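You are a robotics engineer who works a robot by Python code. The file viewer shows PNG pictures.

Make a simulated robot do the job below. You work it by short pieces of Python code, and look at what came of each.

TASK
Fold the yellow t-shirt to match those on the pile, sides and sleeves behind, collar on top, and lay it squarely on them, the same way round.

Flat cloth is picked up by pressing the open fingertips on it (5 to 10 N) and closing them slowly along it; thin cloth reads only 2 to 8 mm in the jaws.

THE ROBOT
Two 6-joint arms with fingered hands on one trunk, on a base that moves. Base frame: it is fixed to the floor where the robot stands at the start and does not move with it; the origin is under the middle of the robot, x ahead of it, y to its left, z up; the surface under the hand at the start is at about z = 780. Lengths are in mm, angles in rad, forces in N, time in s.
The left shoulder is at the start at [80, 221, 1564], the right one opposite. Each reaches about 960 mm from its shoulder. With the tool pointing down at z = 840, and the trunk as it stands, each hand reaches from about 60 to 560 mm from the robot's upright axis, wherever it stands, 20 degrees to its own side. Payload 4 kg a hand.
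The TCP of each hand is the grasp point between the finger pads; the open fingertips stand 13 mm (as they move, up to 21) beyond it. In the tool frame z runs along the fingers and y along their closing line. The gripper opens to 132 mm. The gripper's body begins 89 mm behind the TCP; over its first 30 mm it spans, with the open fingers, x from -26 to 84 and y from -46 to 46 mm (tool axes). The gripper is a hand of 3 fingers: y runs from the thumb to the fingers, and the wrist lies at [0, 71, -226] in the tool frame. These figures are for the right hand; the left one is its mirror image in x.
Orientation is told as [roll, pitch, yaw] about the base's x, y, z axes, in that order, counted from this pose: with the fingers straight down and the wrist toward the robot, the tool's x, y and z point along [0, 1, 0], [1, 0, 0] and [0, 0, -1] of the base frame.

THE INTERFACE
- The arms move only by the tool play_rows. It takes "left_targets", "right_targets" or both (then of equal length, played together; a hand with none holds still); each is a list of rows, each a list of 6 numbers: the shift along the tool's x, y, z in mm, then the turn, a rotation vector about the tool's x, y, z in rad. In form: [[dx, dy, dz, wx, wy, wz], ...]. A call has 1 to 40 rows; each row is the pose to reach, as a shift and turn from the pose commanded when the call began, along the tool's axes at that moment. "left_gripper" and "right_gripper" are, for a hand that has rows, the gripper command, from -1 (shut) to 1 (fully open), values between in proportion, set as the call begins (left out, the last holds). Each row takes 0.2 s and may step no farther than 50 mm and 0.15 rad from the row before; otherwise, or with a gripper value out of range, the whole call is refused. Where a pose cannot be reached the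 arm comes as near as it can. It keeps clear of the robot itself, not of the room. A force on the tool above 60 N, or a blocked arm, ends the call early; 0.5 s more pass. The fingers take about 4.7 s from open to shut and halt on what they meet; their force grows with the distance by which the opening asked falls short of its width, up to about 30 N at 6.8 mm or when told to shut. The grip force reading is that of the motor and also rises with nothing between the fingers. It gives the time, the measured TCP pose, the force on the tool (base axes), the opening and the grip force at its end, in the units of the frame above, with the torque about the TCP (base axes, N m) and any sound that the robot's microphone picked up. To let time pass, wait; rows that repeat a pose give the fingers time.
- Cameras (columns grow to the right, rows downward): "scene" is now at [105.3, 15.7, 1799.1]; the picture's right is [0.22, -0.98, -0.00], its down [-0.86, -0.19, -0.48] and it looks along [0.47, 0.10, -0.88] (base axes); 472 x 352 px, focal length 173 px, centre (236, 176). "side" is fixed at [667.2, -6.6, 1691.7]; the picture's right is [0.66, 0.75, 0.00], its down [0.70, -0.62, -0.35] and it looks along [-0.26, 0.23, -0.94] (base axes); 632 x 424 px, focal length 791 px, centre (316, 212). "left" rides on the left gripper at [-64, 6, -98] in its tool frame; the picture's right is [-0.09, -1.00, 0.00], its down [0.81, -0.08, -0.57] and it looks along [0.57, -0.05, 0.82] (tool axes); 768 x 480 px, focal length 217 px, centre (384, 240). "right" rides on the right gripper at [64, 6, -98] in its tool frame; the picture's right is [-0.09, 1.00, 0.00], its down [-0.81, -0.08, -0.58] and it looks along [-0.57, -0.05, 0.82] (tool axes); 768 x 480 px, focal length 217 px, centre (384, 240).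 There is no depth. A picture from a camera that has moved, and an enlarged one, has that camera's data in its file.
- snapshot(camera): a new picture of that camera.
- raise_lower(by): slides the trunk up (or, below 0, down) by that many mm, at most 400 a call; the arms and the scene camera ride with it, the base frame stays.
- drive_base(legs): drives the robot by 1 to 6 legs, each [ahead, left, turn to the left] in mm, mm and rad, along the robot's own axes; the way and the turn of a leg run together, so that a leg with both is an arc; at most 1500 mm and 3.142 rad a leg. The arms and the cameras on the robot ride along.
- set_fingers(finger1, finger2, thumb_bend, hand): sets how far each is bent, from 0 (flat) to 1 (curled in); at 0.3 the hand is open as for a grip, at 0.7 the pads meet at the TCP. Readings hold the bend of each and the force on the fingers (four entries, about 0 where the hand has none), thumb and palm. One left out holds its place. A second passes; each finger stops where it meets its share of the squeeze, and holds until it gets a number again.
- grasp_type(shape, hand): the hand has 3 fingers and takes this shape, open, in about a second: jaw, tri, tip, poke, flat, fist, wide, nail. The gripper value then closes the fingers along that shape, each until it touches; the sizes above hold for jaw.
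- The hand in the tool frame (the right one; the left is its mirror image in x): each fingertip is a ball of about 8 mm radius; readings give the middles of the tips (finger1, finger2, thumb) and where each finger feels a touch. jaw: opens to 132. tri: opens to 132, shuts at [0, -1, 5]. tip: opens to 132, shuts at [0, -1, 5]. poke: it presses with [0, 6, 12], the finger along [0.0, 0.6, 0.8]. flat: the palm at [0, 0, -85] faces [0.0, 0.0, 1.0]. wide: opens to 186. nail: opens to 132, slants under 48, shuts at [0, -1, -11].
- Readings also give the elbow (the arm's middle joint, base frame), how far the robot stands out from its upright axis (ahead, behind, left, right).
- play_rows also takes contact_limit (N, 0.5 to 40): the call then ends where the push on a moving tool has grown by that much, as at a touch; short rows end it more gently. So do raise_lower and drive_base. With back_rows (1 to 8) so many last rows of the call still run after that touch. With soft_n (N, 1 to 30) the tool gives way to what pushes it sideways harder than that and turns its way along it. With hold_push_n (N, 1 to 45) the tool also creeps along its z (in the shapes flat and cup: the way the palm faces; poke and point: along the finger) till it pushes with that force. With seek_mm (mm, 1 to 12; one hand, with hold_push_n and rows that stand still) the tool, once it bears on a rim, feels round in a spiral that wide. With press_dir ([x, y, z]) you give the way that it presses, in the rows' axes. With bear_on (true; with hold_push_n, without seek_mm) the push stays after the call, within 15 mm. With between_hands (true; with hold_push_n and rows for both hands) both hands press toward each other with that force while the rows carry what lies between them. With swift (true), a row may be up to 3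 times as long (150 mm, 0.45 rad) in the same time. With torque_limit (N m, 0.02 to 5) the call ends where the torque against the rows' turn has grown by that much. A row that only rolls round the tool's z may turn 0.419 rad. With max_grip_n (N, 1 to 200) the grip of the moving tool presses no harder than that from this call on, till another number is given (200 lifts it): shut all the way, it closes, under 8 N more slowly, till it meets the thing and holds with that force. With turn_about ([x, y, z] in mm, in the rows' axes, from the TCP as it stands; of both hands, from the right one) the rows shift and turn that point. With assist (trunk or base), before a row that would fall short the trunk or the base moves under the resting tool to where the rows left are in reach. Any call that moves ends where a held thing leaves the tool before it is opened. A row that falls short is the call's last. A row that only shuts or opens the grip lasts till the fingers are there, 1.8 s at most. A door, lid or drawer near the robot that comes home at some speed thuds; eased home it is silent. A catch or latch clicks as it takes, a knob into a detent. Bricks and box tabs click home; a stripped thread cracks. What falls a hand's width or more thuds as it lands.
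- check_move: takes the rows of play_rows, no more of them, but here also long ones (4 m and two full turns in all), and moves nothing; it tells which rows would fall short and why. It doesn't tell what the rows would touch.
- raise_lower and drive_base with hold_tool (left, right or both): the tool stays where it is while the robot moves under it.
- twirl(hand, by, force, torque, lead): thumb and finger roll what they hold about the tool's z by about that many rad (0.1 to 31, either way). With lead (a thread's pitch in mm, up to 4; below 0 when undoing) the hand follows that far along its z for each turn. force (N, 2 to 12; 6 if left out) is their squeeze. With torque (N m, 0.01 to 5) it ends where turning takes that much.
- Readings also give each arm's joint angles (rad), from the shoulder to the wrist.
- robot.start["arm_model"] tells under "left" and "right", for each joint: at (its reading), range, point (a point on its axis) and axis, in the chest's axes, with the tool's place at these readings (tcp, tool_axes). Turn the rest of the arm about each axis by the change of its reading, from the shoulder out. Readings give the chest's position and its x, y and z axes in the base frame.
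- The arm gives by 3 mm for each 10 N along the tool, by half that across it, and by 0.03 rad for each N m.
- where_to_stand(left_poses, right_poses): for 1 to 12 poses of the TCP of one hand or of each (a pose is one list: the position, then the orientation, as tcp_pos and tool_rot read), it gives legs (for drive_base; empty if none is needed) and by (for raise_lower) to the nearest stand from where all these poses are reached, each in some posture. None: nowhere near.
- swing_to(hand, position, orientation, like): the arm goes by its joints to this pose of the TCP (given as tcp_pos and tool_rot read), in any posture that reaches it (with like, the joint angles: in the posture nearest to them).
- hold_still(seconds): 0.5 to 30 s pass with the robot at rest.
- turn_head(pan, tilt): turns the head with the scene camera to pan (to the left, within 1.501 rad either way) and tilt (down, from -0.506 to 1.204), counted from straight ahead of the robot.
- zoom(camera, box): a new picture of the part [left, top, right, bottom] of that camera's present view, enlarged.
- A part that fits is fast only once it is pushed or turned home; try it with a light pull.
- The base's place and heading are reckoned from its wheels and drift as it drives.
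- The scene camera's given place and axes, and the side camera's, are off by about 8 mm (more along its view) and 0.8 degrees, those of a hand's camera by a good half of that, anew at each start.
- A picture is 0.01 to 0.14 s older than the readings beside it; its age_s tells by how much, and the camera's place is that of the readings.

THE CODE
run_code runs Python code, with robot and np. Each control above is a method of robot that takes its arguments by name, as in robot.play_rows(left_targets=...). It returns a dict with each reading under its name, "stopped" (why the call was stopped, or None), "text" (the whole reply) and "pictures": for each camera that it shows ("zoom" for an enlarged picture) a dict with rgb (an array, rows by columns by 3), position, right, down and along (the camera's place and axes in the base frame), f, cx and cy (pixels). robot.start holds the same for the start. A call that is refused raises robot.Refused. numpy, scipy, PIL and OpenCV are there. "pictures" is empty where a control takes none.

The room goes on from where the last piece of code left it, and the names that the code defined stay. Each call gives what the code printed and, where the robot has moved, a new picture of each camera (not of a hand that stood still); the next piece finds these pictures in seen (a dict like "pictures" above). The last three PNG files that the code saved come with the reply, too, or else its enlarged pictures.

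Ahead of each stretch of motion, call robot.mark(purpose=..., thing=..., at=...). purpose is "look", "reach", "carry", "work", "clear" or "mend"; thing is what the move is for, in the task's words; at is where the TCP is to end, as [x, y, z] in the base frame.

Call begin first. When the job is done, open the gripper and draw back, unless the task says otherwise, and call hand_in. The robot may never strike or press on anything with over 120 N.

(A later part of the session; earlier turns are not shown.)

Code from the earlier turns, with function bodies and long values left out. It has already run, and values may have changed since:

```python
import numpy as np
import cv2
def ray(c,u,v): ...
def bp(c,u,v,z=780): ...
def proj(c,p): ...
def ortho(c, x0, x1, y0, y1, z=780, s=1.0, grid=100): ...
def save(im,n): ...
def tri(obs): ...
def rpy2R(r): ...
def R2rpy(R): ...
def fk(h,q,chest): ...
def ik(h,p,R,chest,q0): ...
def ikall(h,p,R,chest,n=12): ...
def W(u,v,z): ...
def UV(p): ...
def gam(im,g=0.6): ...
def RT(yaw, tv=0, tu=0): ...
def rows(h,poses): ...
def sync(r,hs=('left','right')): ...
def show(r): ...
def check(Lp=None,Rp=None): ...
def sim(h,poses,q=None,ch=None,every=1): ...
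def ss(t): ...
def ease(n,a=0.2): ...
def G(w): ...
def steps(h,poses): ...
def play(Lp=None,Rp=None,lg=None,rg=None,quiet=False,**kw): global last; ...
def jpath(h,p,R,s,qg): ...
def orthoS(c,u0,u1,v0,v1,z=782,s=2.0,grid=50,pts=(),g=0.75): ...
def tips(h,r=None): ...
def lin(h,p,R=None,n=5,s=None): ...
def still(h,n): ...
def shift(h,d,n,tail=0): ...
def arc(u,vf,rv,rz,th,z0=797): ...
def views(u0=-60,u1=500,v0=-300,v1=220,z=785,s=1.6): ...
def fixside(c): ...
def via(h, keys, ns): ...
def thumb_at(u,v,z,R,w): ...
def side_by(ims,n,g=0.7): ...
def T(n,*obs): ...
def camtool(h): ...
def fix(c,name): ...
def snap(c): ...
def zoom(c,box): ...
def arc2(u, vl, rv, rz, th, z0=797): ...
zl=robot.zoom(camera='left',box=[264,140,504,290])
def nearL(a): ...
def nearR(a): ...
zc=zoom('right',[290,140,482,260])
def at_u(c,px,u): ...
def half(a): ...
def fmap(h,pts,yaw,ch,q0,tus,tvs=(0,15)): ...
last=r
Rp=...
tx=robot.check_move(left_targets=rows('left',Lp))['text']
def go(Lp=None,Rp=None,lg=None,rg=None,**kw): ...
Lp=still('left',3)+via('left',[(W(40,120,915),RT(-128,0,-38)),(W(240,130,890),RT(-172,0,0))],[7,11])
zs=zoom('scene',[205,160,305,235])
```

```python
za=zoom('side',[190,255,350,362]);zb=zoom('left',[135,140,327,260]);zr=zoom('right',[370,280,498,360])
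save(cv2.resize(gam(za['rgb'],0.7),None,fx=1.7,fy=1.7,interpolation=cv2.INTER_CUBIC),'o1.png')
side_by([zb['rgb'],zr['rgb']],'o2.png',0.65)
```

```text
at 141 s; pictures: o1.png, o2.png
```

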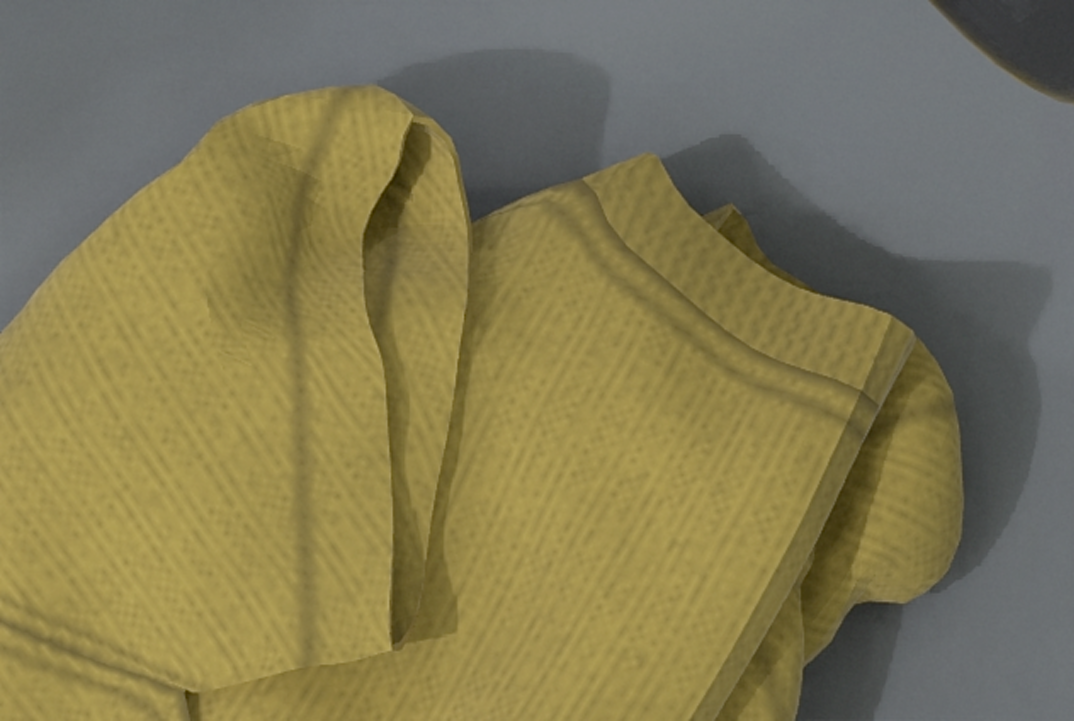

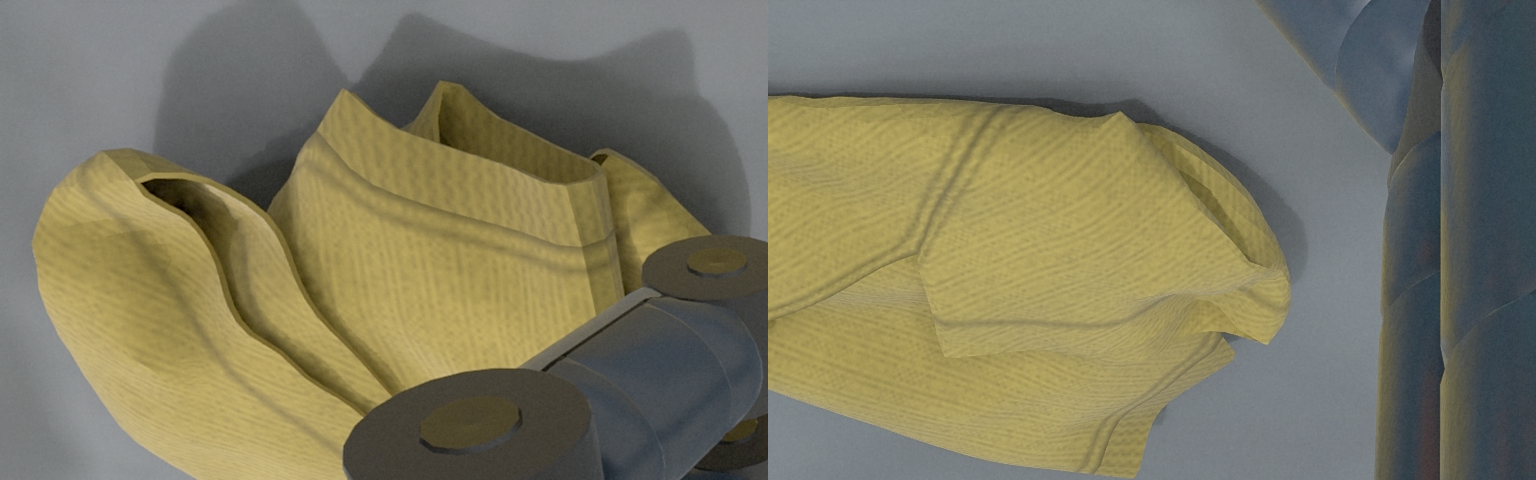

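```python
k=1/1.7
T('near cuff corner',(za,412*k,120*k),(zb,142,180),(zr,1268-768,343))
T('near cuff hemline top',(za,340*k,92*k),(zb,85,165),(zr,1288-768,290))
T('near cuff low',(za,395*k,650*k),(zr,945-768,357))
T('near sleeve bend',(za,215*k,125*k),(zb,35,240),(zr,1262-768,268))
T('near neck',(za,655*k,153*k),(zb,345,90),(zr,1235-768,355))
T('far neck',(za,732*k,205*k),(zb,442,82))
T('pleat top',(za,890*k,315*k),(zb,565,183),(zr,1138-768,477))
T('blob line',(za,955*k,420*k),(zb,655,185))
for px in [(915,340),(960,440),(960,540),(905,602),(860,602)]: print(px,[UV(bp(za,px[0]*k,px[1]*k,z)) for z in (785,795,805)])
for px in [(602,152),(655,183),(705,232)]: print(px,[UV(bp(zb,*px,z)) for z in (785,795,805)])
```

```text
near cuff corner [198.2  -47.49 815.  ] [0.7, 0.2, 0.5]
near cuff hemline top [195.81 -62.54 808.7 ] [1.1, 1.2, 0.7]
near cuff low [123.57   3.25 814.6 ] [0.3, 0.3]
near sleeve bend [177.37 -74.01 814.4 ] [1.0, 1.2, 1.9]
near neck [219.98 -14.13 795.9 ] [0.9, 0.8, 0.4]
far neck [222.34   1.01 786.1 ] [0.4, 0.4]
pleat top [216.51  37.5  811.2 ] [1.0, 0.4, 1.1]
blob line [211.52  53.15 793.5 ] [2.3, 2.3]
(915, 340) [array([220.31,  40.9 , 785.  ]), array([218.19,  42.18, 795.  ]), array([216.06,  43.46, 805.  ])]
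(960, 440) [array([210.11,  57.06, 785.  ]), array([208.1 ,  58.16, 795.  ]), array([206.09,  59.26, 805.  ])]
(960, 540) [array([195.73,  66.67, 785.  ]), array([193.89,  67.66, 795.  ]), array([192.04,  68.66, 805.  ])]
(905, 602) [array([181.68,  64.86, 785.  ]), array([179.99,  65.87, 795.  ]), array([178.3 ,  66.89, 805.  ])]
(860, 602) [array([177.4 ,  58.55, 785.  ]), array([175.75,  59.64, 795.  ]), array([174.11,  60.72, 805.  ])]
(602, 152) [array([213.58,  35.6 , 785.  ]), array([217.95,  39.28, 795.  ]), array([222.31,  42.96, 805.  ])]
(655, 183) [array([208.54,  48.17, 785.  ]), array([213.15,  51.24, 795.  ]), array([217.76,  54.32, 805.  ])]
(705, 232) [array([198.15,  60.77, 785.  ]), array([203.26,  63.23, 795.  ]), array([208.37,  65.7 , 805.  ])]
at 141 s; pictures: none, as the robot has not moved
```

```python
robot.mark(purpose='mend',thing='yellow t-shirt: take the near cuff to spread the shirt',at=[float(x) for x in W(189,-58,803)])
RR=RT(112,4,4)
Rp=via('right',[(W(110,-120,885),RT(116,6,8)),(W(188,-59,848),RR),(W(189,-58,803),RR)],[7,5,5])
sim('right',Rp,every=4)
r=go(None,Rp,None,G(28))
if r: 
    print(tips('right'));zr=zoom('right',[264,130,534,300]);zb=zoom('left',[100,120,327,262])
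```

```text
right 0 err 0.0 [-0.53 -0.44  1.92 -0.68 -1.29 -1.76] tcp [ -34. -226.  914.] wrist [  22. -267. 1140.]
right 4 err 0.0 [-0.72 -0.21  1.7  -0.64 -1.39 -1.48] tcp [  62. -156.  897.] wrist [  98. -208. 1124.]
right 8 err 0.0 [-0.84  0.09  1.32 -0.65 -1.44 -1.25] tcp [150. -89. 872.] wrist [ 189. -139. 1100.]
right 12 err 0.0 [-0.89  0.32  0.9  -0.67 -1.37 -1.1 ] tcp [188. -59. 838.] wrist [ 238. -101. 1065.]
right 16 err 0.0 [-0.89  0.42  0.62 -0.7  -1.24 -0.98] tcp [189. -58. 803.] wrist [ 239. -100. 1030.]
right hand would fall short: row 12 (row 12: the arm would meet the other arm; short by 12.0 mm and 0.017 rad; another posture of the arm reaches the last pose; with assist the robot looks for a place from which the rows are in reach)
right fingertips at the last pose, as now bent (base frame): [[402.0, 108.0, 799.0], [421.0, 122.0, 801.0], [436.0, 82.0, 799.0]]
at 141 s; pictures: scene, side
```

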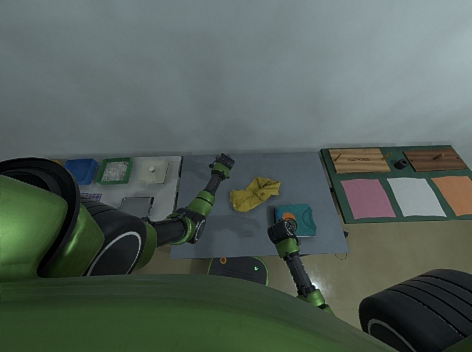

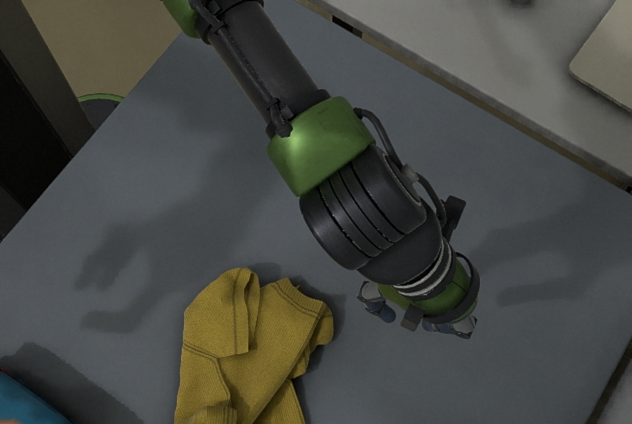

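```python
import inspect
cs=snap('side');cl=snap('left');cr=snap('right');sc=robot.snapshot(camera='scene')['pictures']['scene']
save(orthoS(cs,-350,560,-340,360,z=790,s=1.2),'a.png')
side_by([cl['rgb'],cr['rgb']],'b.png')
save(cv2.resize(gam(sc['rgb'],0.75),None,fx=2.5,fy=2.5,interpolation=cv2.INTER_CUBIC),'c.png')
print(last['text'])
```

```text
t: 140.8
left_tcp_pos: [593.5, 194.0, 890.8]
left_tool_rot: [-0.005, 0.003, -2.752]
left_force: [0.8, -0.4, 0.3]
left_ft_torque: [0.04, 0.16, 0.06]
left_grip_width: 24.3
left_gripper_force: 0.0
left_shape: jaw
left_bend: [0.63, 0.62, 0.63]
left_finger forces: [0.0, 0.1, 0.0, 0.0, 0.0, 0.1]
left_fingertips: [[-11.7, 20.0, 4.7], [12.5, 21.6, 5.6], [0.2, -21.0, 4.0]]
left_joint angles: [-0.122, 0.215, 0.0, 1.208, -0.443, -0.84, -2.431]
left_elbow: [196.0, 207.0, 1205.0]
right_tcp_pos: [312.0, -165.5, 915.8]
right_tool_rot: [-0.002, -0.002, 2.428]
right_force: [0.5, 0.0, 0.1]
right_ft_torque: [0.01, 0.1, -0.01]
right_grip_width: 25.5
right_gripper_force: 0.1
right_shape: jaw
right_bend: [0.62, 0.63, 0.62]
right_finger forces: [0.0, 0.1, 0.0, 0.0, 0.0, 0.1]
right_fingertips: [[12.2, 19.7, 4.4], [-11.5, 20.2, 5.2], [-0.1, -21.2, 3.8]]
right_joint angles: [-0.52, -0.463, 0.0, 1.943, -0.684, -1.285, -1.773]
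right_elbow: [-36.0, -287.0, 1211.0]
left joints allow a turn about the tool's z of: [0.349, -1.92]
trunk travel left (down, up): [-816.0, 24.0]
robot x, y, heading: [-1.9, -2.4, 0.002]
stands out: [660.0, 290.0, 300.0, 360.0]
chest position: [2.3, -0.2, 1563.2]
chest axes: [[1.0, 0.0, -0.0014], [0.0, 1.0, 0.0001], [0.0014, -0.0001, 1.0]]
head pan, tilt: [0.218, 1.07]
at 141 s; pictures: a.png, b.png, c.png
```

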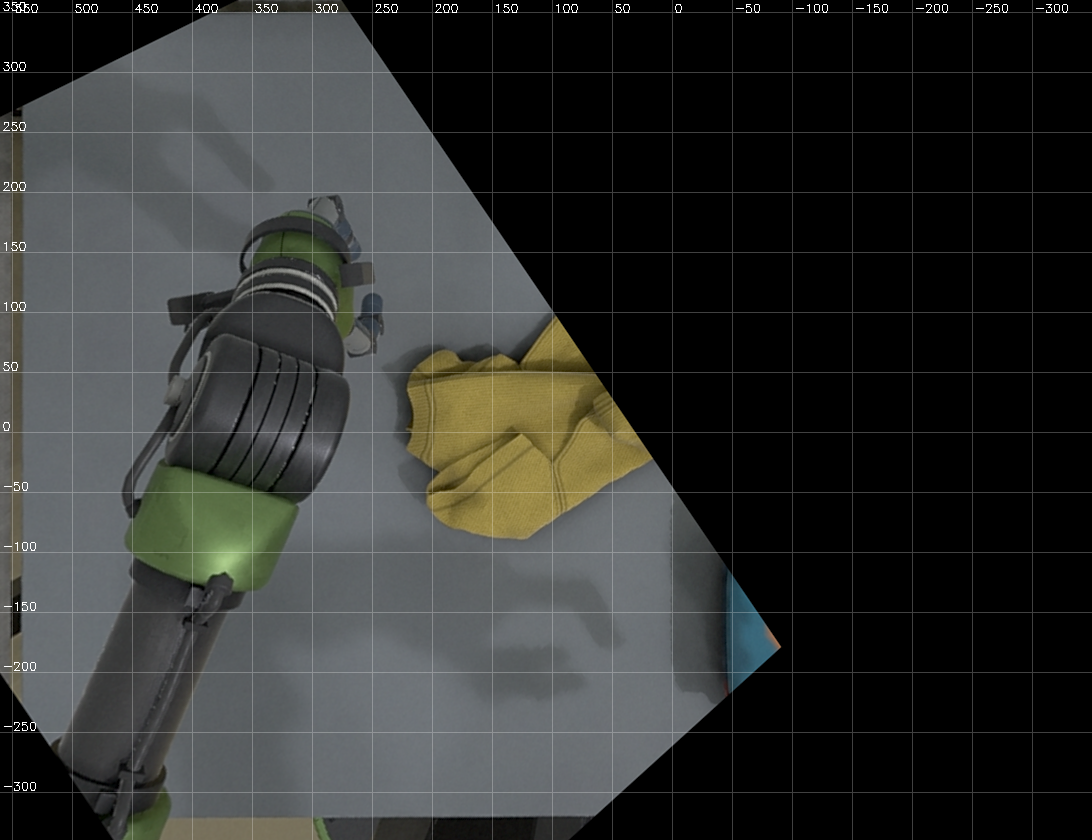

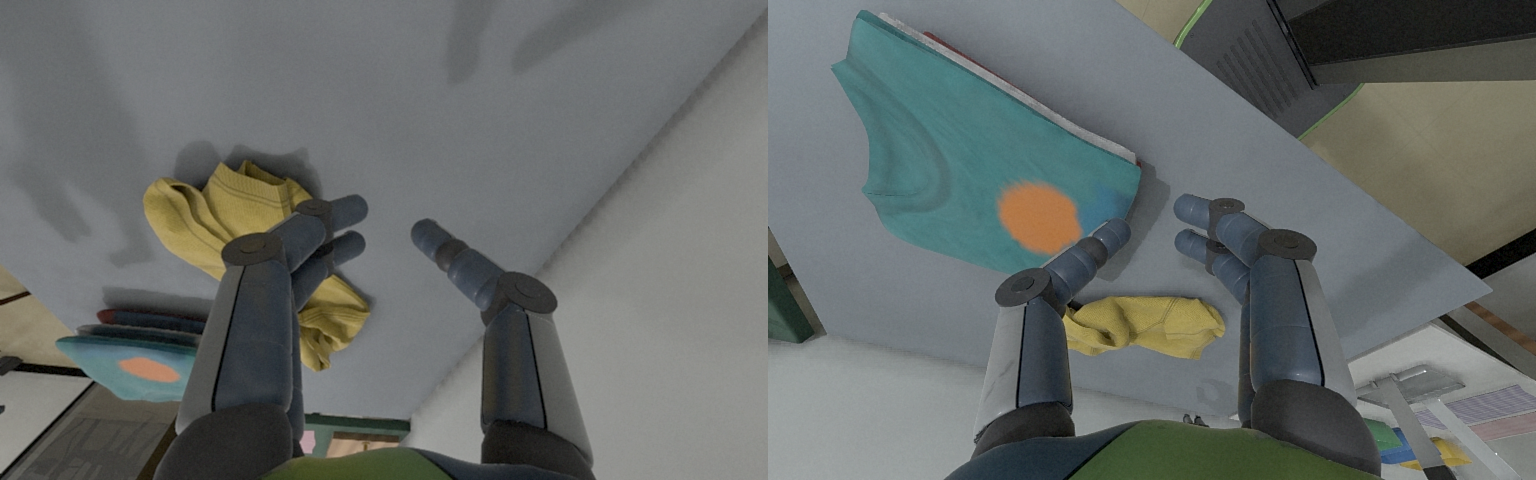

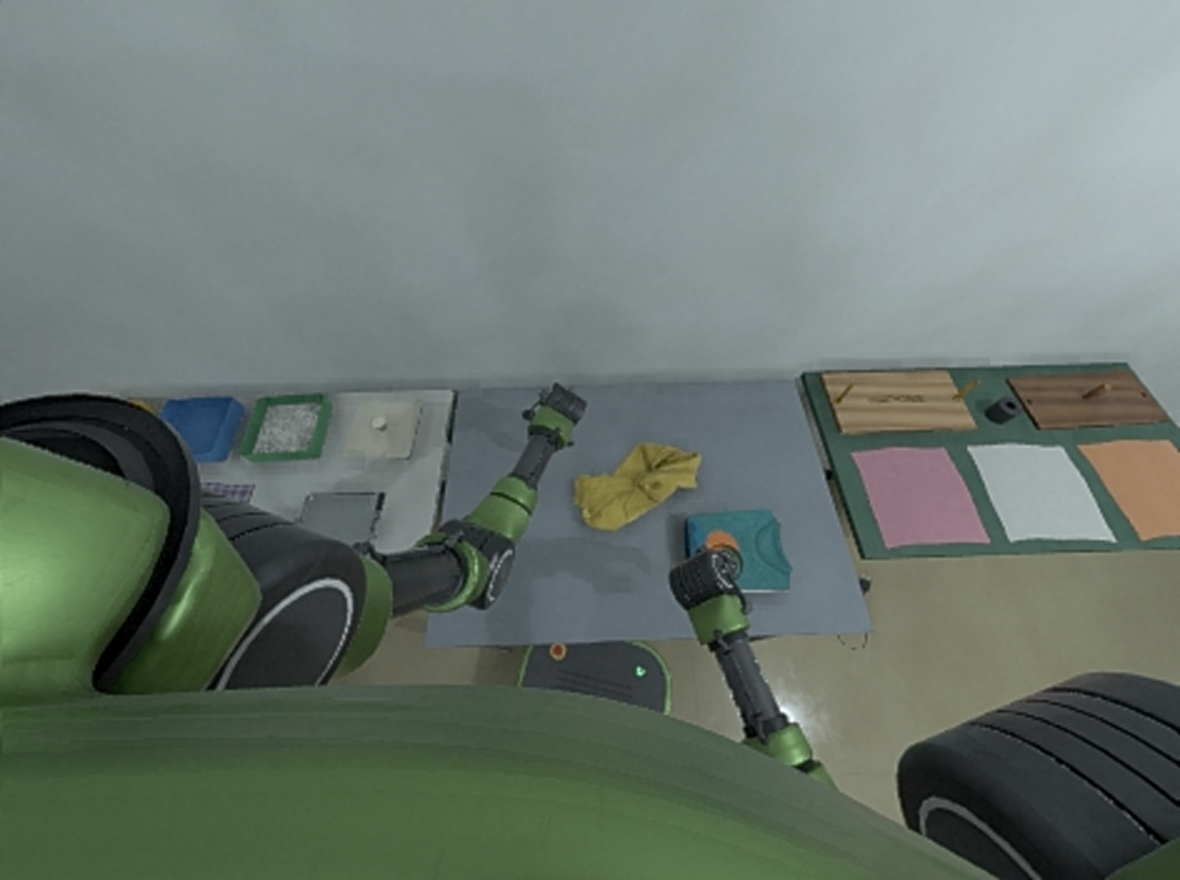

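```python
p=proj(cs,np.array([W(160,0,795)]))[0];print(p)
zs=zoom('side',[int(p[0]-110),max(0,int(p[1]-100)),int(p[0]+110),int(p[1]+100)])
save(orthoS(zs,20,260,-110,110,z=800,s=4),'a.png')
zl=zoom('left',[130,130,390,390])
save(gam(zl['rgb'],0.7),'b.png')
zc=robot.zoom(camera='scene',box=[215,160,315,235])['pictures']['zoom']
save(gam(zc['rgb'],0.7),'c.png')
for tv,tu in [(4,4),(4,10),(10,10),(10,15),(15,15),(20,10),(15,20)]:
    Rg=RT(112,tv,tu)
    Rp=via('right',[(W(110,-120,885),RT(116,tv*.6,tu*.6)),(W(188,-59,848),Rg),(W(189,-58,803),Rg)],[6,4,4])
    print(tv,tu,robot.check_move(right_targets=rows('right',Rp))['text'][:200])
```

```text
[266.73 326.46]
Traceback (most recent call last):
  File "code75", line 2, in <module>
    zs=zoom('side',[int(p[0]-110),max(0,int(p[1]-100)),int(p[0]+110),int(p[1]+100)])
  File "code33", line 20, in zoom
    def zoom(c,box): return fix(robot.zoom(camera=c,box=box)['pictures']['zoom'],c)
                                ~~~~~~~~~~^^^^^^^^^^^^^^^^^^
Refused: 426 is not a number from 0 to 424
at 141 s; pictures: none, as the robot has not moved
```

```python
zs=zoom('side',[156,224,376,424])
save(orthoS(zs,20,260,-110,110,z=800,s=4),'a.png')
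zl=zoom('left',[130,130,390,390])
save(gam(zl['rgb'],0.7),'b.png')
zc=robot.zoom(camera='scene',box=[215,160,315,235])['pictures']['zoom']
save(gam(zc['rgb'],0.7),'c.png')
for tv,tu in [(4,4),(4,10),(10,10),(10,15),(15,15),(20,10),(15,20)]:
    Rg=RT(112,tv,tu)
    Rp=via('right',[(W(110,-120,885),RT(116,tv*.6,tu*.6)),(W(188,-59,848),Rg),(W(189,-58,803),Rg)],[6,4,4])
    print(tv,tu,robot.check_move(right_targets=rows('right',Rp))['text'][:200])
```

```text
4 4 right hand would fall short: row 9, 10 (row 9: the arm would meet the other arm; short by 3.0 mm and 0.0 rad; another posture of the arm reaches the last pose; with assist the robot looks for a place 
4 10 every row is in reach
right fingertips at the last pose, as now bent (base frame): [[402.0, 108.0, 800.0], [421.0, 122.0, 803.0], [436.0, 83.0, 797.0]]
10 10 every row is in reach
right fingertips at the last pose, as now bent (base frame): [[402.0, 108.0, 798.0], [421.0, 122.0, 804.0], [437.0, 83.0, 798.0]]
10 15 every row is in reach
right fingertips at the last pose, as now bent (base frame): [[402.0, 108.0, 800.0], [421.0, 122.0, 806.0], [437.0, 83.0, 797.0]]
15 15 every row is in reach
right fingertips at the last pose, as now bent (base frame): [[403.0, 109.0, 798.0], [421.0, 122.0, 806.0], [437.0, 84.0, 798.0]]
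20 10 every row is in reach
right fingertips at the last pose, as now bent (base frame): [[404.0, 109.0, 795.0], [421.0, 122.0, 804.0], [437.0, 83.0, 800.0]]
15 20 every row is in reach
right fingertips at the last pose, as now bent (base frame): [[402.0, 108.0, 799.0], [420.0, 122.0, 808.0], [437.0, 85.0, 796.0]]
at 141 s; pictures: scene, side, a.png, b.png, c.png
```

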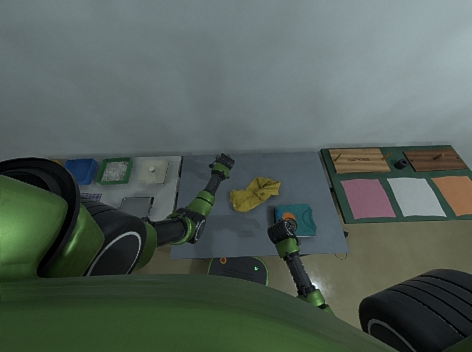

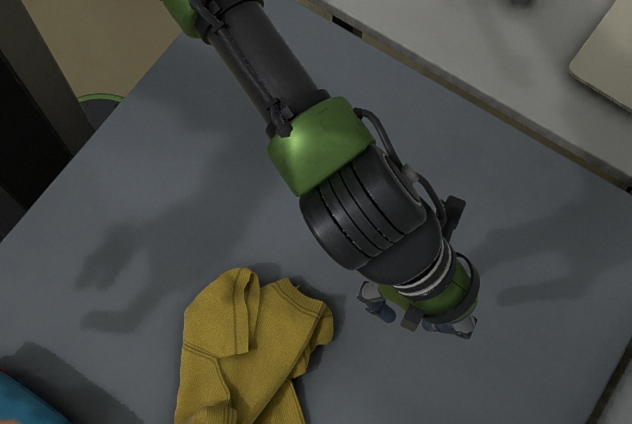

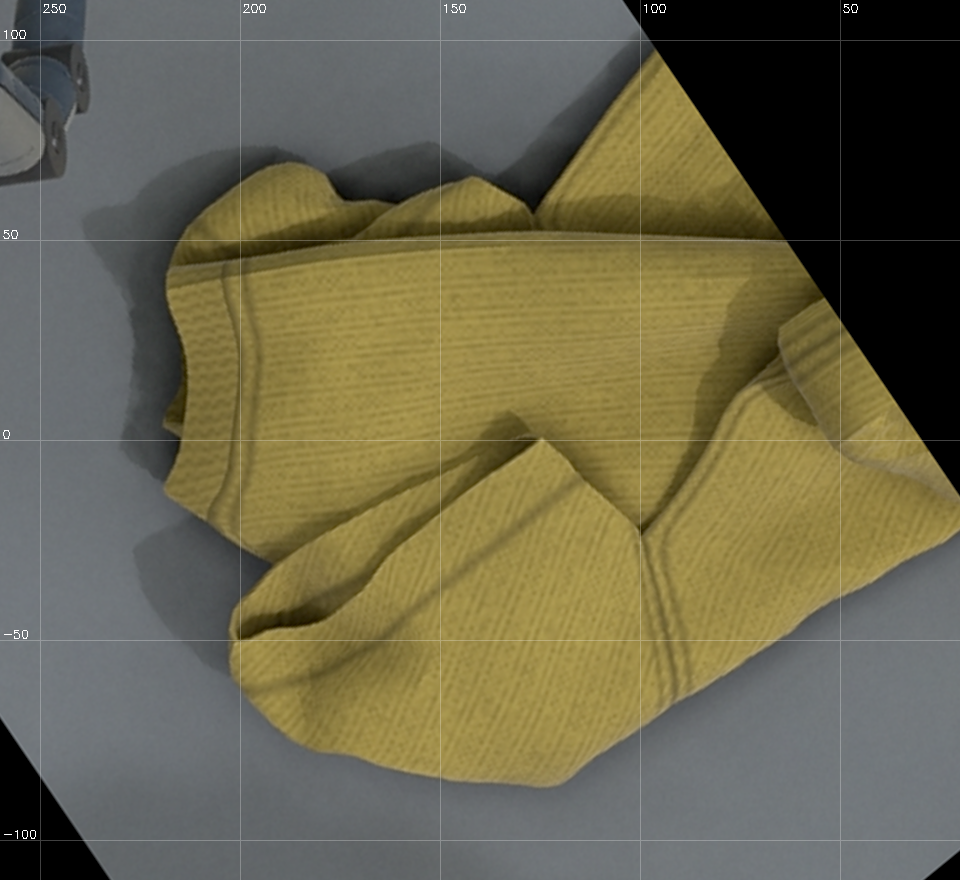

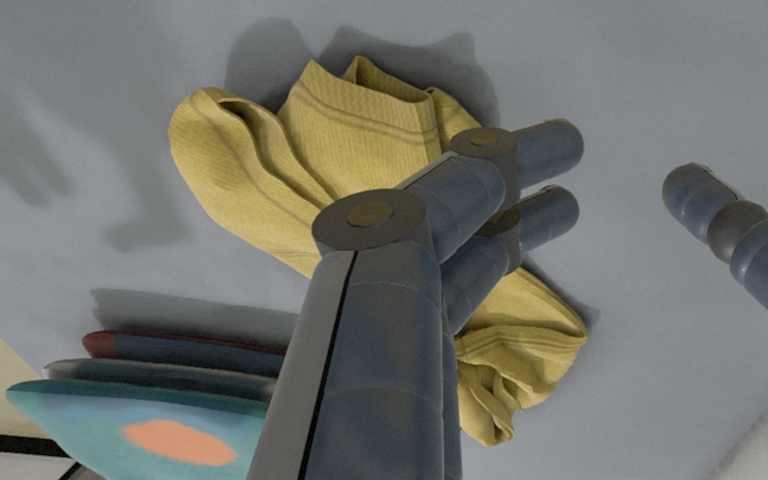

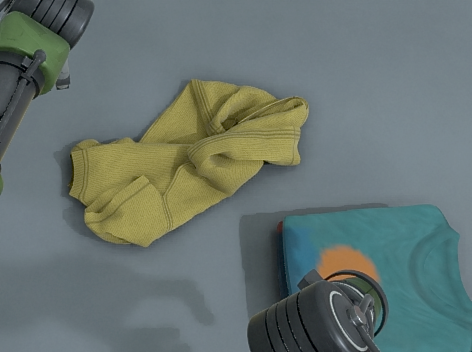

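```python
Rg=RT(112,6,11)
robot.mark(purpose='mend',thing='yellow t-shirt, near cuff',at=list(map(float,W(189,-58,802))))
Rp=via('right',[(W(100,-125,890),RT(116,4,7)),(W(184,-61,850),Rg)],[6,5])
r=go(None,Rp,None,G(28))
print(tips('right'))
cr=snap('right');cl=snap('left')
zr=zoom('right',[264,130,504,370])
save(gam(zr['rgb'],0.7),'a.png')
zl=zoom('left',[110,110,350,350]);save(gam(zl['rgb'],0.7),'b.png')
```

```text
t 144.0 stopped None chest [3.4, 1.0, 1563.2]
left uvz [240.93 130.53 890.4 ] rot [  -0.3    0.1 -157.7] F [0.9, -0.4, 0.4] w 24.3 gf 0.0 q [-0.122, 0.213, 0.0, 1.211, -0.445, -0.841, -2.431]
   tips [[-11.7, 20.0, 4.7], [12.5, 21.6, 5.6], [0.2, -21.0, 4.0]] ff [0.0, 0.0, 0.1, 0.0, 0.0, 0.1]
right uvz [185.14 -61.11 851.  ] rot [-10.   -8.  127.7] F [0.7, 0.0, -0.2] w 28.9 gf 0.0 q [-0.846, 0.183, 0.0, 1.141, -0.599, -1.335, -1.161]
   tips [[12.2, 21.4, 5.7], [-11.6, 22.0, 5.1], [-0.2, -23.2, 3.6]] ff [0.1, 0.0, 0.0, 0.0, 0.0, 0.1]
[[201.16 -80.11 846.34]
 [210.41 -58.69 851.08]
 [164.85 -51.39 844.29]]
at 144 s; pictures: scene, right, side, a.png, b.png
```

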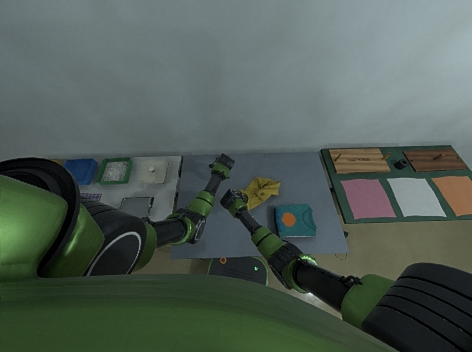

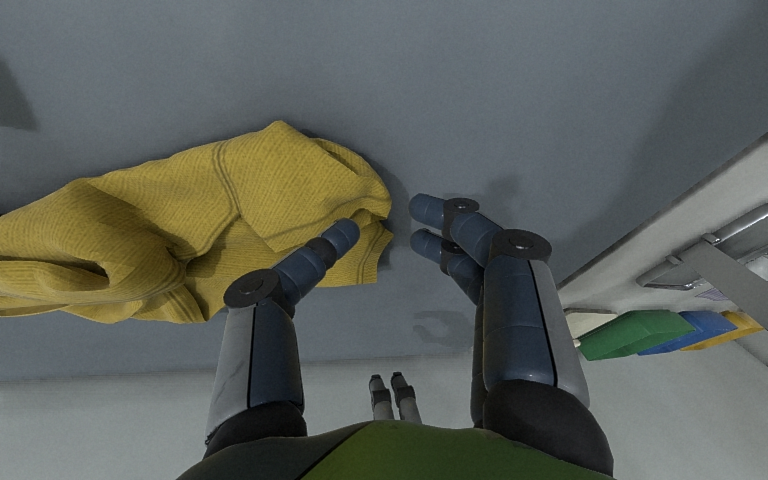

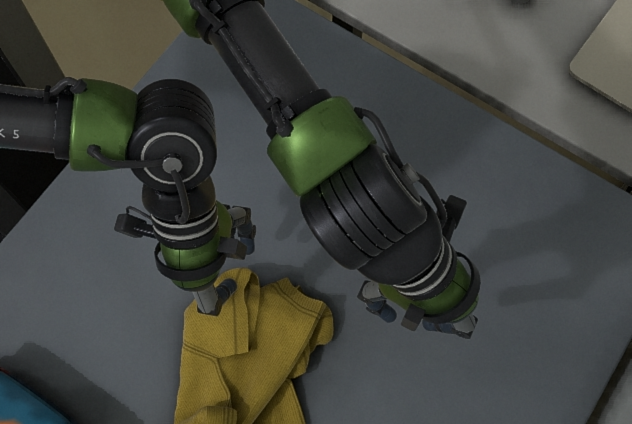

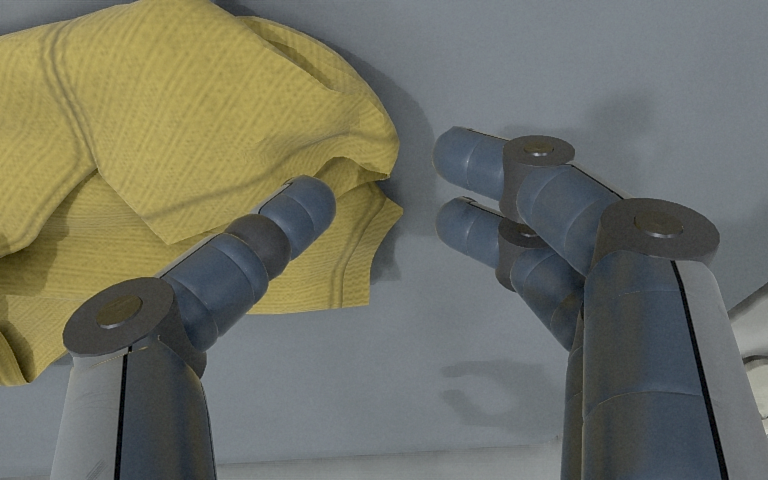

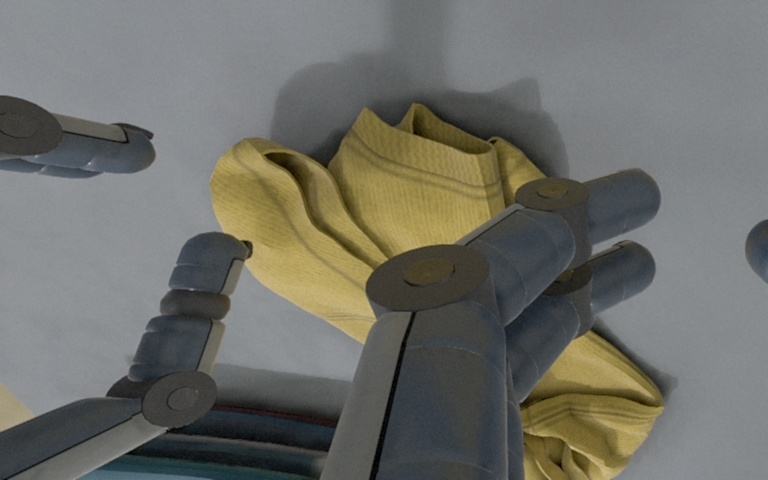

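```python
r=go(None,lin('right',W(188,-58,800),Rg,4))
print(tips('right'))
zr=zoom('right',[264,130,504,370])
save(gam(zr['rgb'],0.7),'a.png')
zl=zoom('left',[110,110,350,350]);save(gam(zl['rgb'],0.7),'b.png')
```

```text
t 145.3 stopped None chest [3.3, 1.1, 1563.2]
left uvz [240.93 130.53 890.5 ] rot [  -0.3    0.2 -157.7] F [1.1, -0.5, 0.8] w 24.3 gf 0.0 q [-0.124, 0.213, 0.0, 1.213, -0.445, -0.841, -2.431]
   tips [[-11.7, 20.0, 4.7], [12.5, 21.6, 5.6], [0.2, -21.0, 4.0]] ff [0.1, 0.0, 0.1, 0.0, 0.0, 0.0]
right uvz [188.28 -58.05 801.6 ] rot [-10.   -8.  127.6] F [0.5, 0.0, 0.8] w 28.9 gf 0.2 q [-0.848, 0.281, 0.0, 0.846, -0.637, -1.175, -1.038]
   tips [[12.2, 21.4, 5.7], [-11.6, 22.0, 5.1], [-0.2, -23.2, 3.6]] ff [0.0, 0.0, 0.1, 0.0, 0.0, 0.1]
[[204.35 -77.01 796.92]
 [213.55 -55.57 801.7 ]
 [167.98 -48.36 794.89]]
at 145 s; pictures: scene, right, side, a.png, b.png
```

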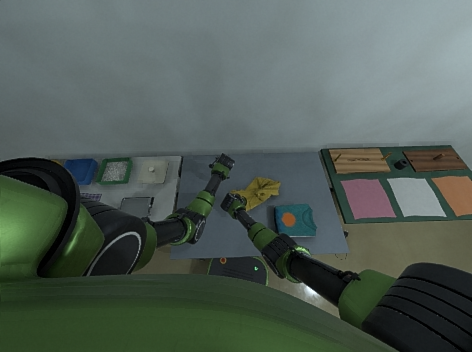

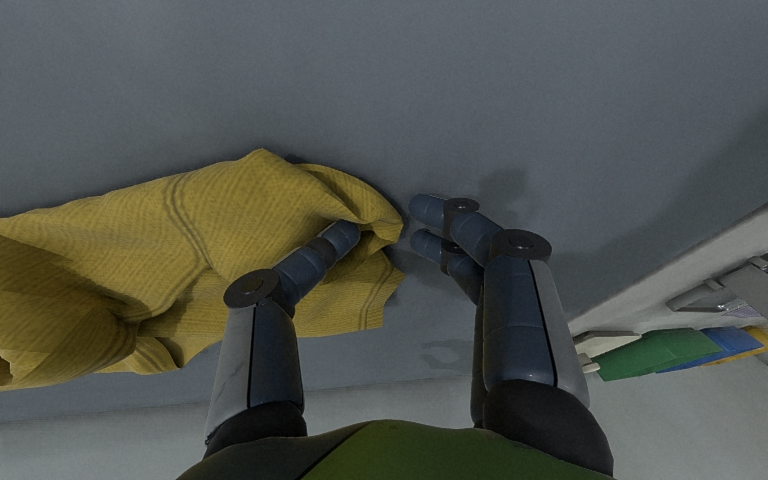

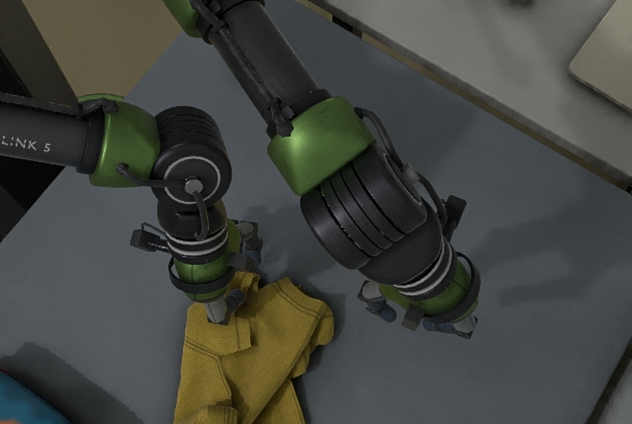

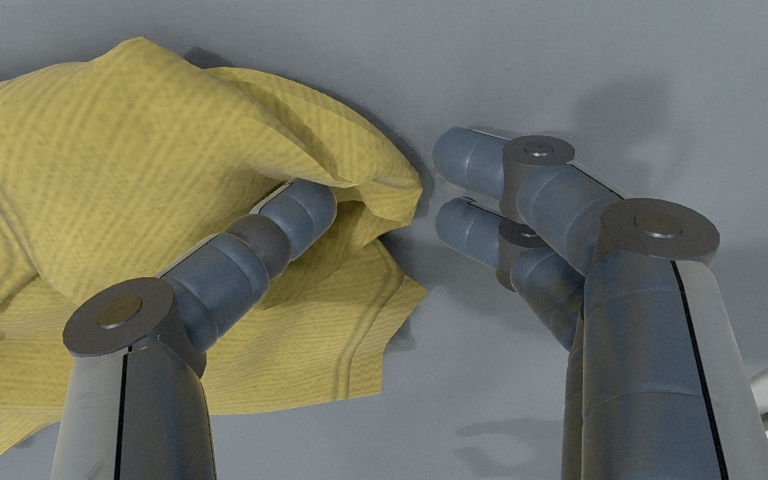

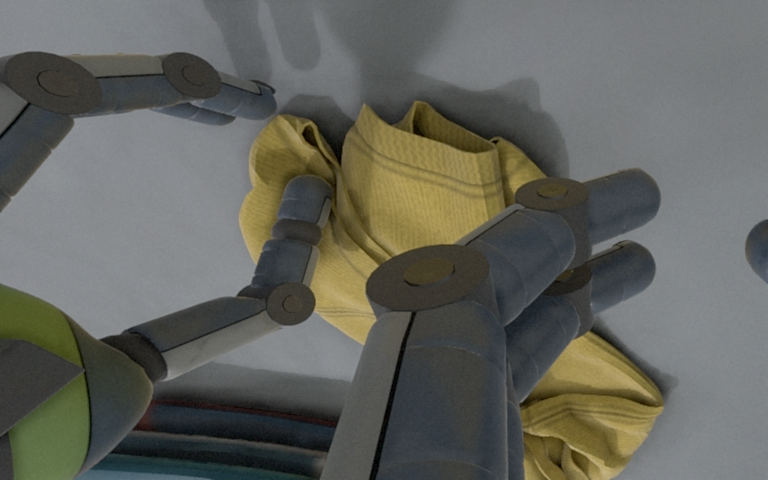

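```python
T('cuff corner',(zr,408,222),(zl,308,122))
r=play(None,still('right',6),None,-1)
print(tips('right'))
zr=zoom('right',[264,130,504,370])
save(gam(zr['rgb'],0.7),'a.png')
zl=zoom('left',[110,110,350,350]);save(gam(zl['rgb'],0.7),'b.png')
```

```text
cuff corner [203.94 -44.49 792.  ] [0.6, 0.6]
t 148.5 stopped None chest [3.4, 1.1, 1563.2]
left uvz [240.93 130.53 890.5 ] rot [  -0.3    0.2 -157.7] F [1.0, -0.4, 0.7] w 24.3 gf 0.1 q [-0.124, 0.213, 0.0, 1.211, -0.445, -0.841, -2.431]
   tips [[-11.7, 20.0, 4.7], [12.5, 21.6, 5.6], [0.2, -21.0, 4.0]] ff [0.1, 0.0, 0.1, 0.0, 0.1, 0.1]
right uvz [188.19 -58.07 801.3 ] rot [-10.   -8.  127.7] F [0.7, 0.0, 0.0] w 0.0 gf 30.3 q [-0.848, 0.281, 0.0, 0.845, -0.637, -1.173, -1.038]
   tips [[12.0, -4.0, 3.7], [-12.1, -5.4, 1.6], [0.2, 1.9, -0.1]] ff [0.1, 0.1, 0.0, 0.0, 0.0, 0.1]
[[180.83 -67.06 795.07]
 [188.08 -44.73 801.07]
 [189.82 -59.02 801.63]]
at 149 s; pictures: scene, right, side, a.png, b.png
```

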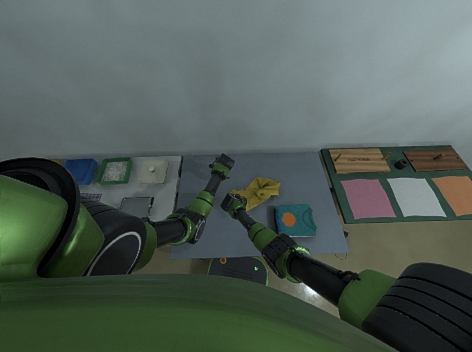

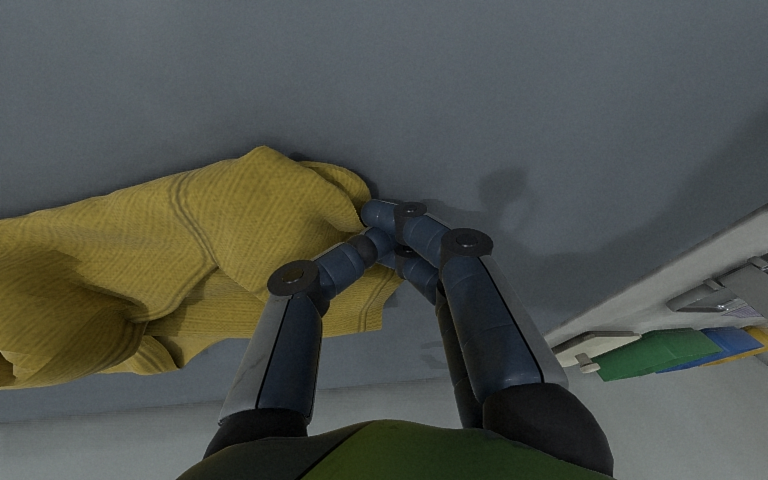

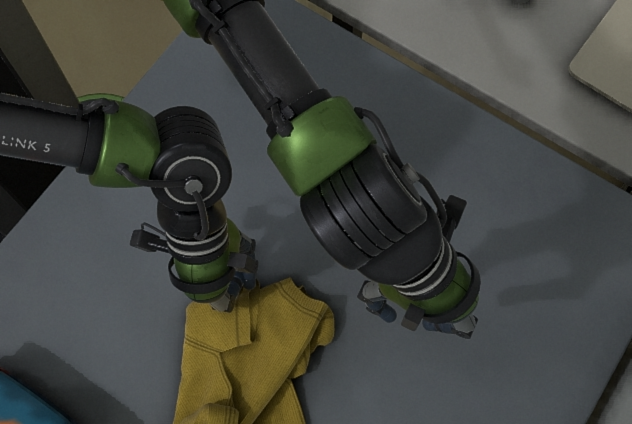

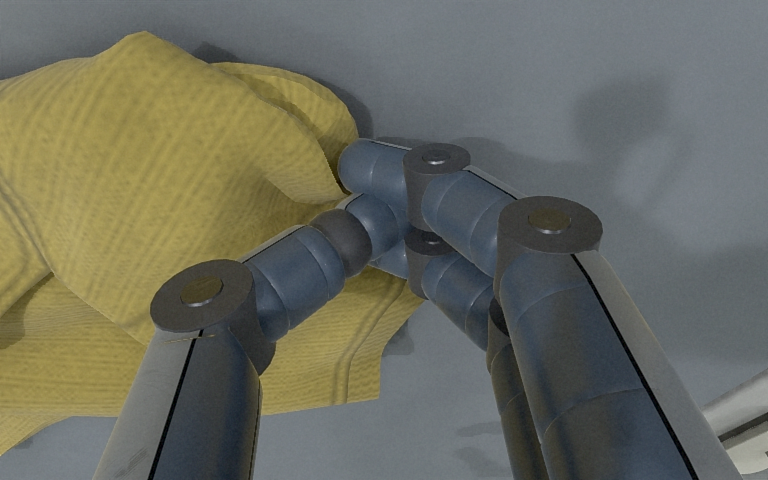

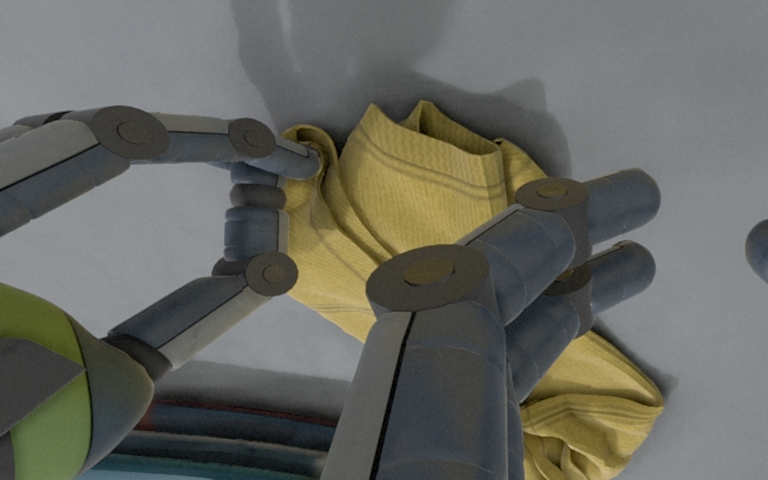

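```python
r=go(None,lin('right',W(188,-62,818),Rg,2))
zr=zoom('right',[264,130,504,370])
save(gam(zr['rgb'],0.7),'a.png')
zl=zoom('left',[110,110,350,350]);save(gam(zl['rgb'],0.7),'b.png')
```

```text
t 149.5 stopped None chest [3.3, 0.9, 1563.2]
left uvz [240.84 130.51 890.4 ] rot [  -0.3    0.2 -157.7] F [0.8, -0.6, 0.8] w 24.3 gf 0.0 q [-0.122, 0.213, 0.0, 1.211, -0.445, -0.841, -2.431]
   tips [[-11.7, 20.0, 4.7], [12.5, 21.6, 5.6], [0.2, -21.0, 4.0]] ff [0.0, 0.1, 0.1, 0.0, 0.1, 0.0]
right uvz [188.27 -62.07 818.9 ] rot [-10.   -8.  127.7] F [0.8, -0.2, -0.6] w 0.0 gf 29.4 q [-0.853, 0.234, 0.0, 0.972, -0.618, -1.241, -1.084]
   tips [[12.2, -2.5, 2.7], [-11.4, -5.1, 1.2], [0.1, 1.3, 1.0]] ff [0.0, 0.0, 0.1, 0.1, 0.1, 0.1]
at 150 s; pictures: scene, right, side, a.png, b.png
```

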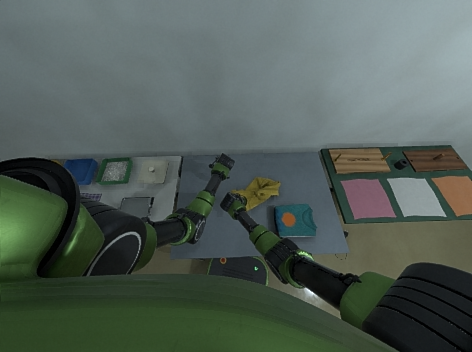

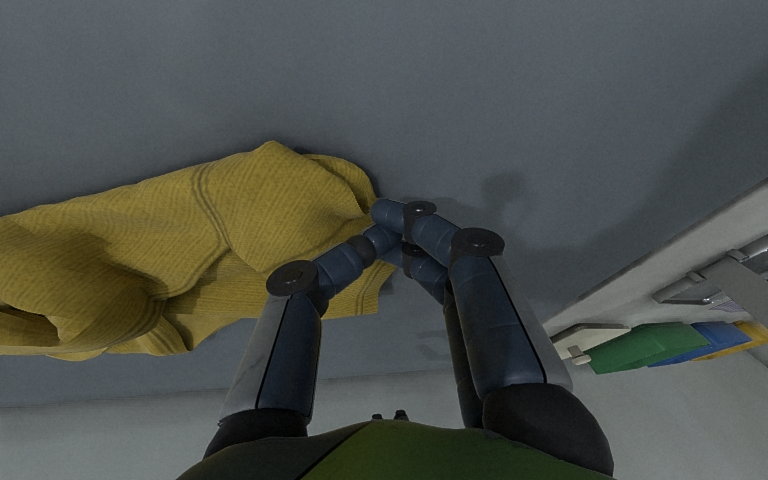

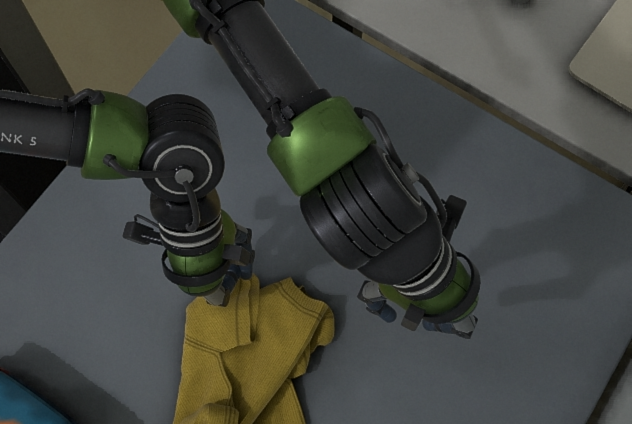

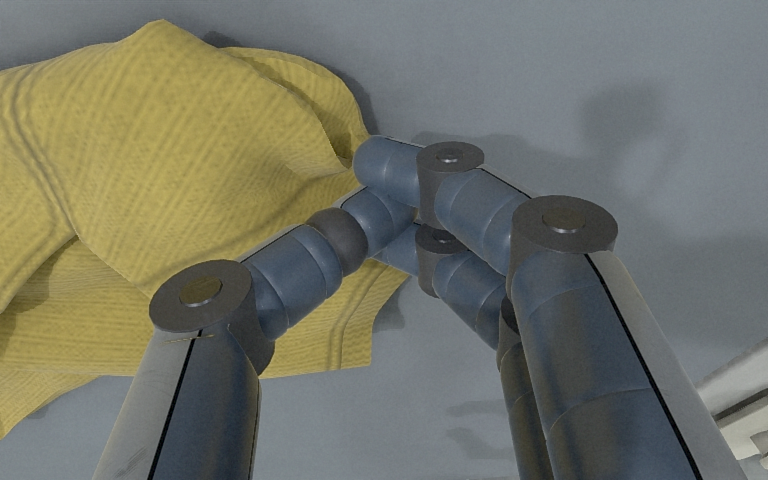

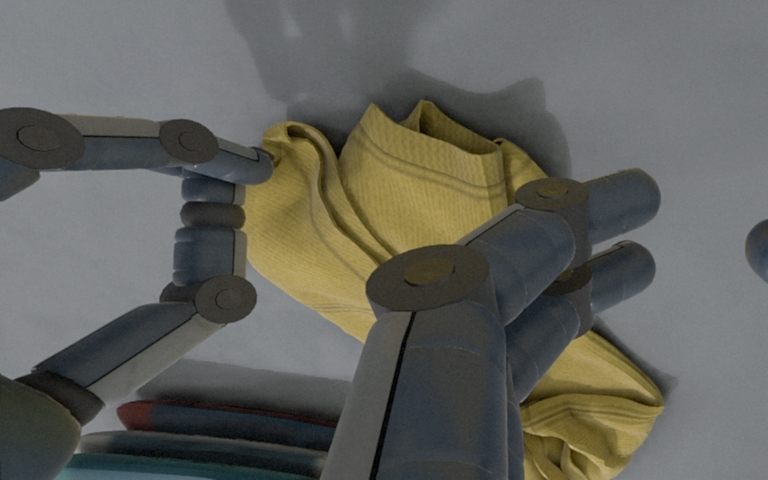

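```python
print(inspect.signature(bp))
cr=snap('right');cl=snap('left');cs=snap('side')
pts=[(180,-54),(185,-84),(206,-72)]
a=orthoS(zr,90,250,-120,20,z=797,s=4,grid=20,pts=pts)
b=orthoS(zl,90,250,-120,20,z=797,s=4,grid=20,pts=pts)
save(np.hstack([a,b]),'a.png')
for yaw,tv,tu in [(150,0,0),(150,-2,1),(140,-2,1),(160,-2,1)]:
    Rg2=RT(yaw,tv,tu)
    Rp=via('right',[(W(188,-66,822),Rg2),(W(188,-66,796),Rg2)],[6,3])
    print(yaw,robot.check_move(right_targets=rows('right',Rp))['text'][:200])
    print([UV(W(188,-66,796)+Rg2@np.array(t)) for t in ([12,16,5.5],[-12,16,5.1],[0,-17,3.6])])
```

```text
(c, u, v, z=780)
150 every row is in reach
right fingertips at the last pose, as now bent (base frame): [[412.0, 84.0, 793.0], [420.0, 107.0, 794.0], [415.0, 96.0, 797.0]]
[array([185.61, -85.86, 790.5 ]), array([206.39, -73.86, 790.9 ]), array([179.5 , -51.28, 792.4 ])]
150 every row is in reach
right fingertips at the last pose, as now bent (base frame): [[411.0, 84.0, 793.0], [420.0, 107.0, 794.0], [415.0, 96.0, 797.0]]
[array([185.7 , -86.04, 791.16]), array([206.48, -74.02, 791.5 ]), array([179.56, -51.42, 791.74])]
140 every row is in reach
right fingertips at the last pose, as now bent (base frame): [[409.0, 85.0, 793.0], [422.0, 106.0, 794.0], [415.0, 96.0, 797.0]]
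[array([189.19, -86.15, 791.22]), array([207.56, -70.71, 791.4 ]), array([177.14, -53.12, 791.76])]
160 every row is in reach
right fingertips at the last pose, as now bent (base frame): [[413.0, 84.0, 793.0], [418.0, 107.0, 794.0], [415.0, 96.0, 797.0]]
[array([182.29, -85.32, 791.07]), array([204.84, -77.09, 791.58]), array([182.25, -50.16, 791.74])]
at 150 s; pictures: scene, side, a.png
```

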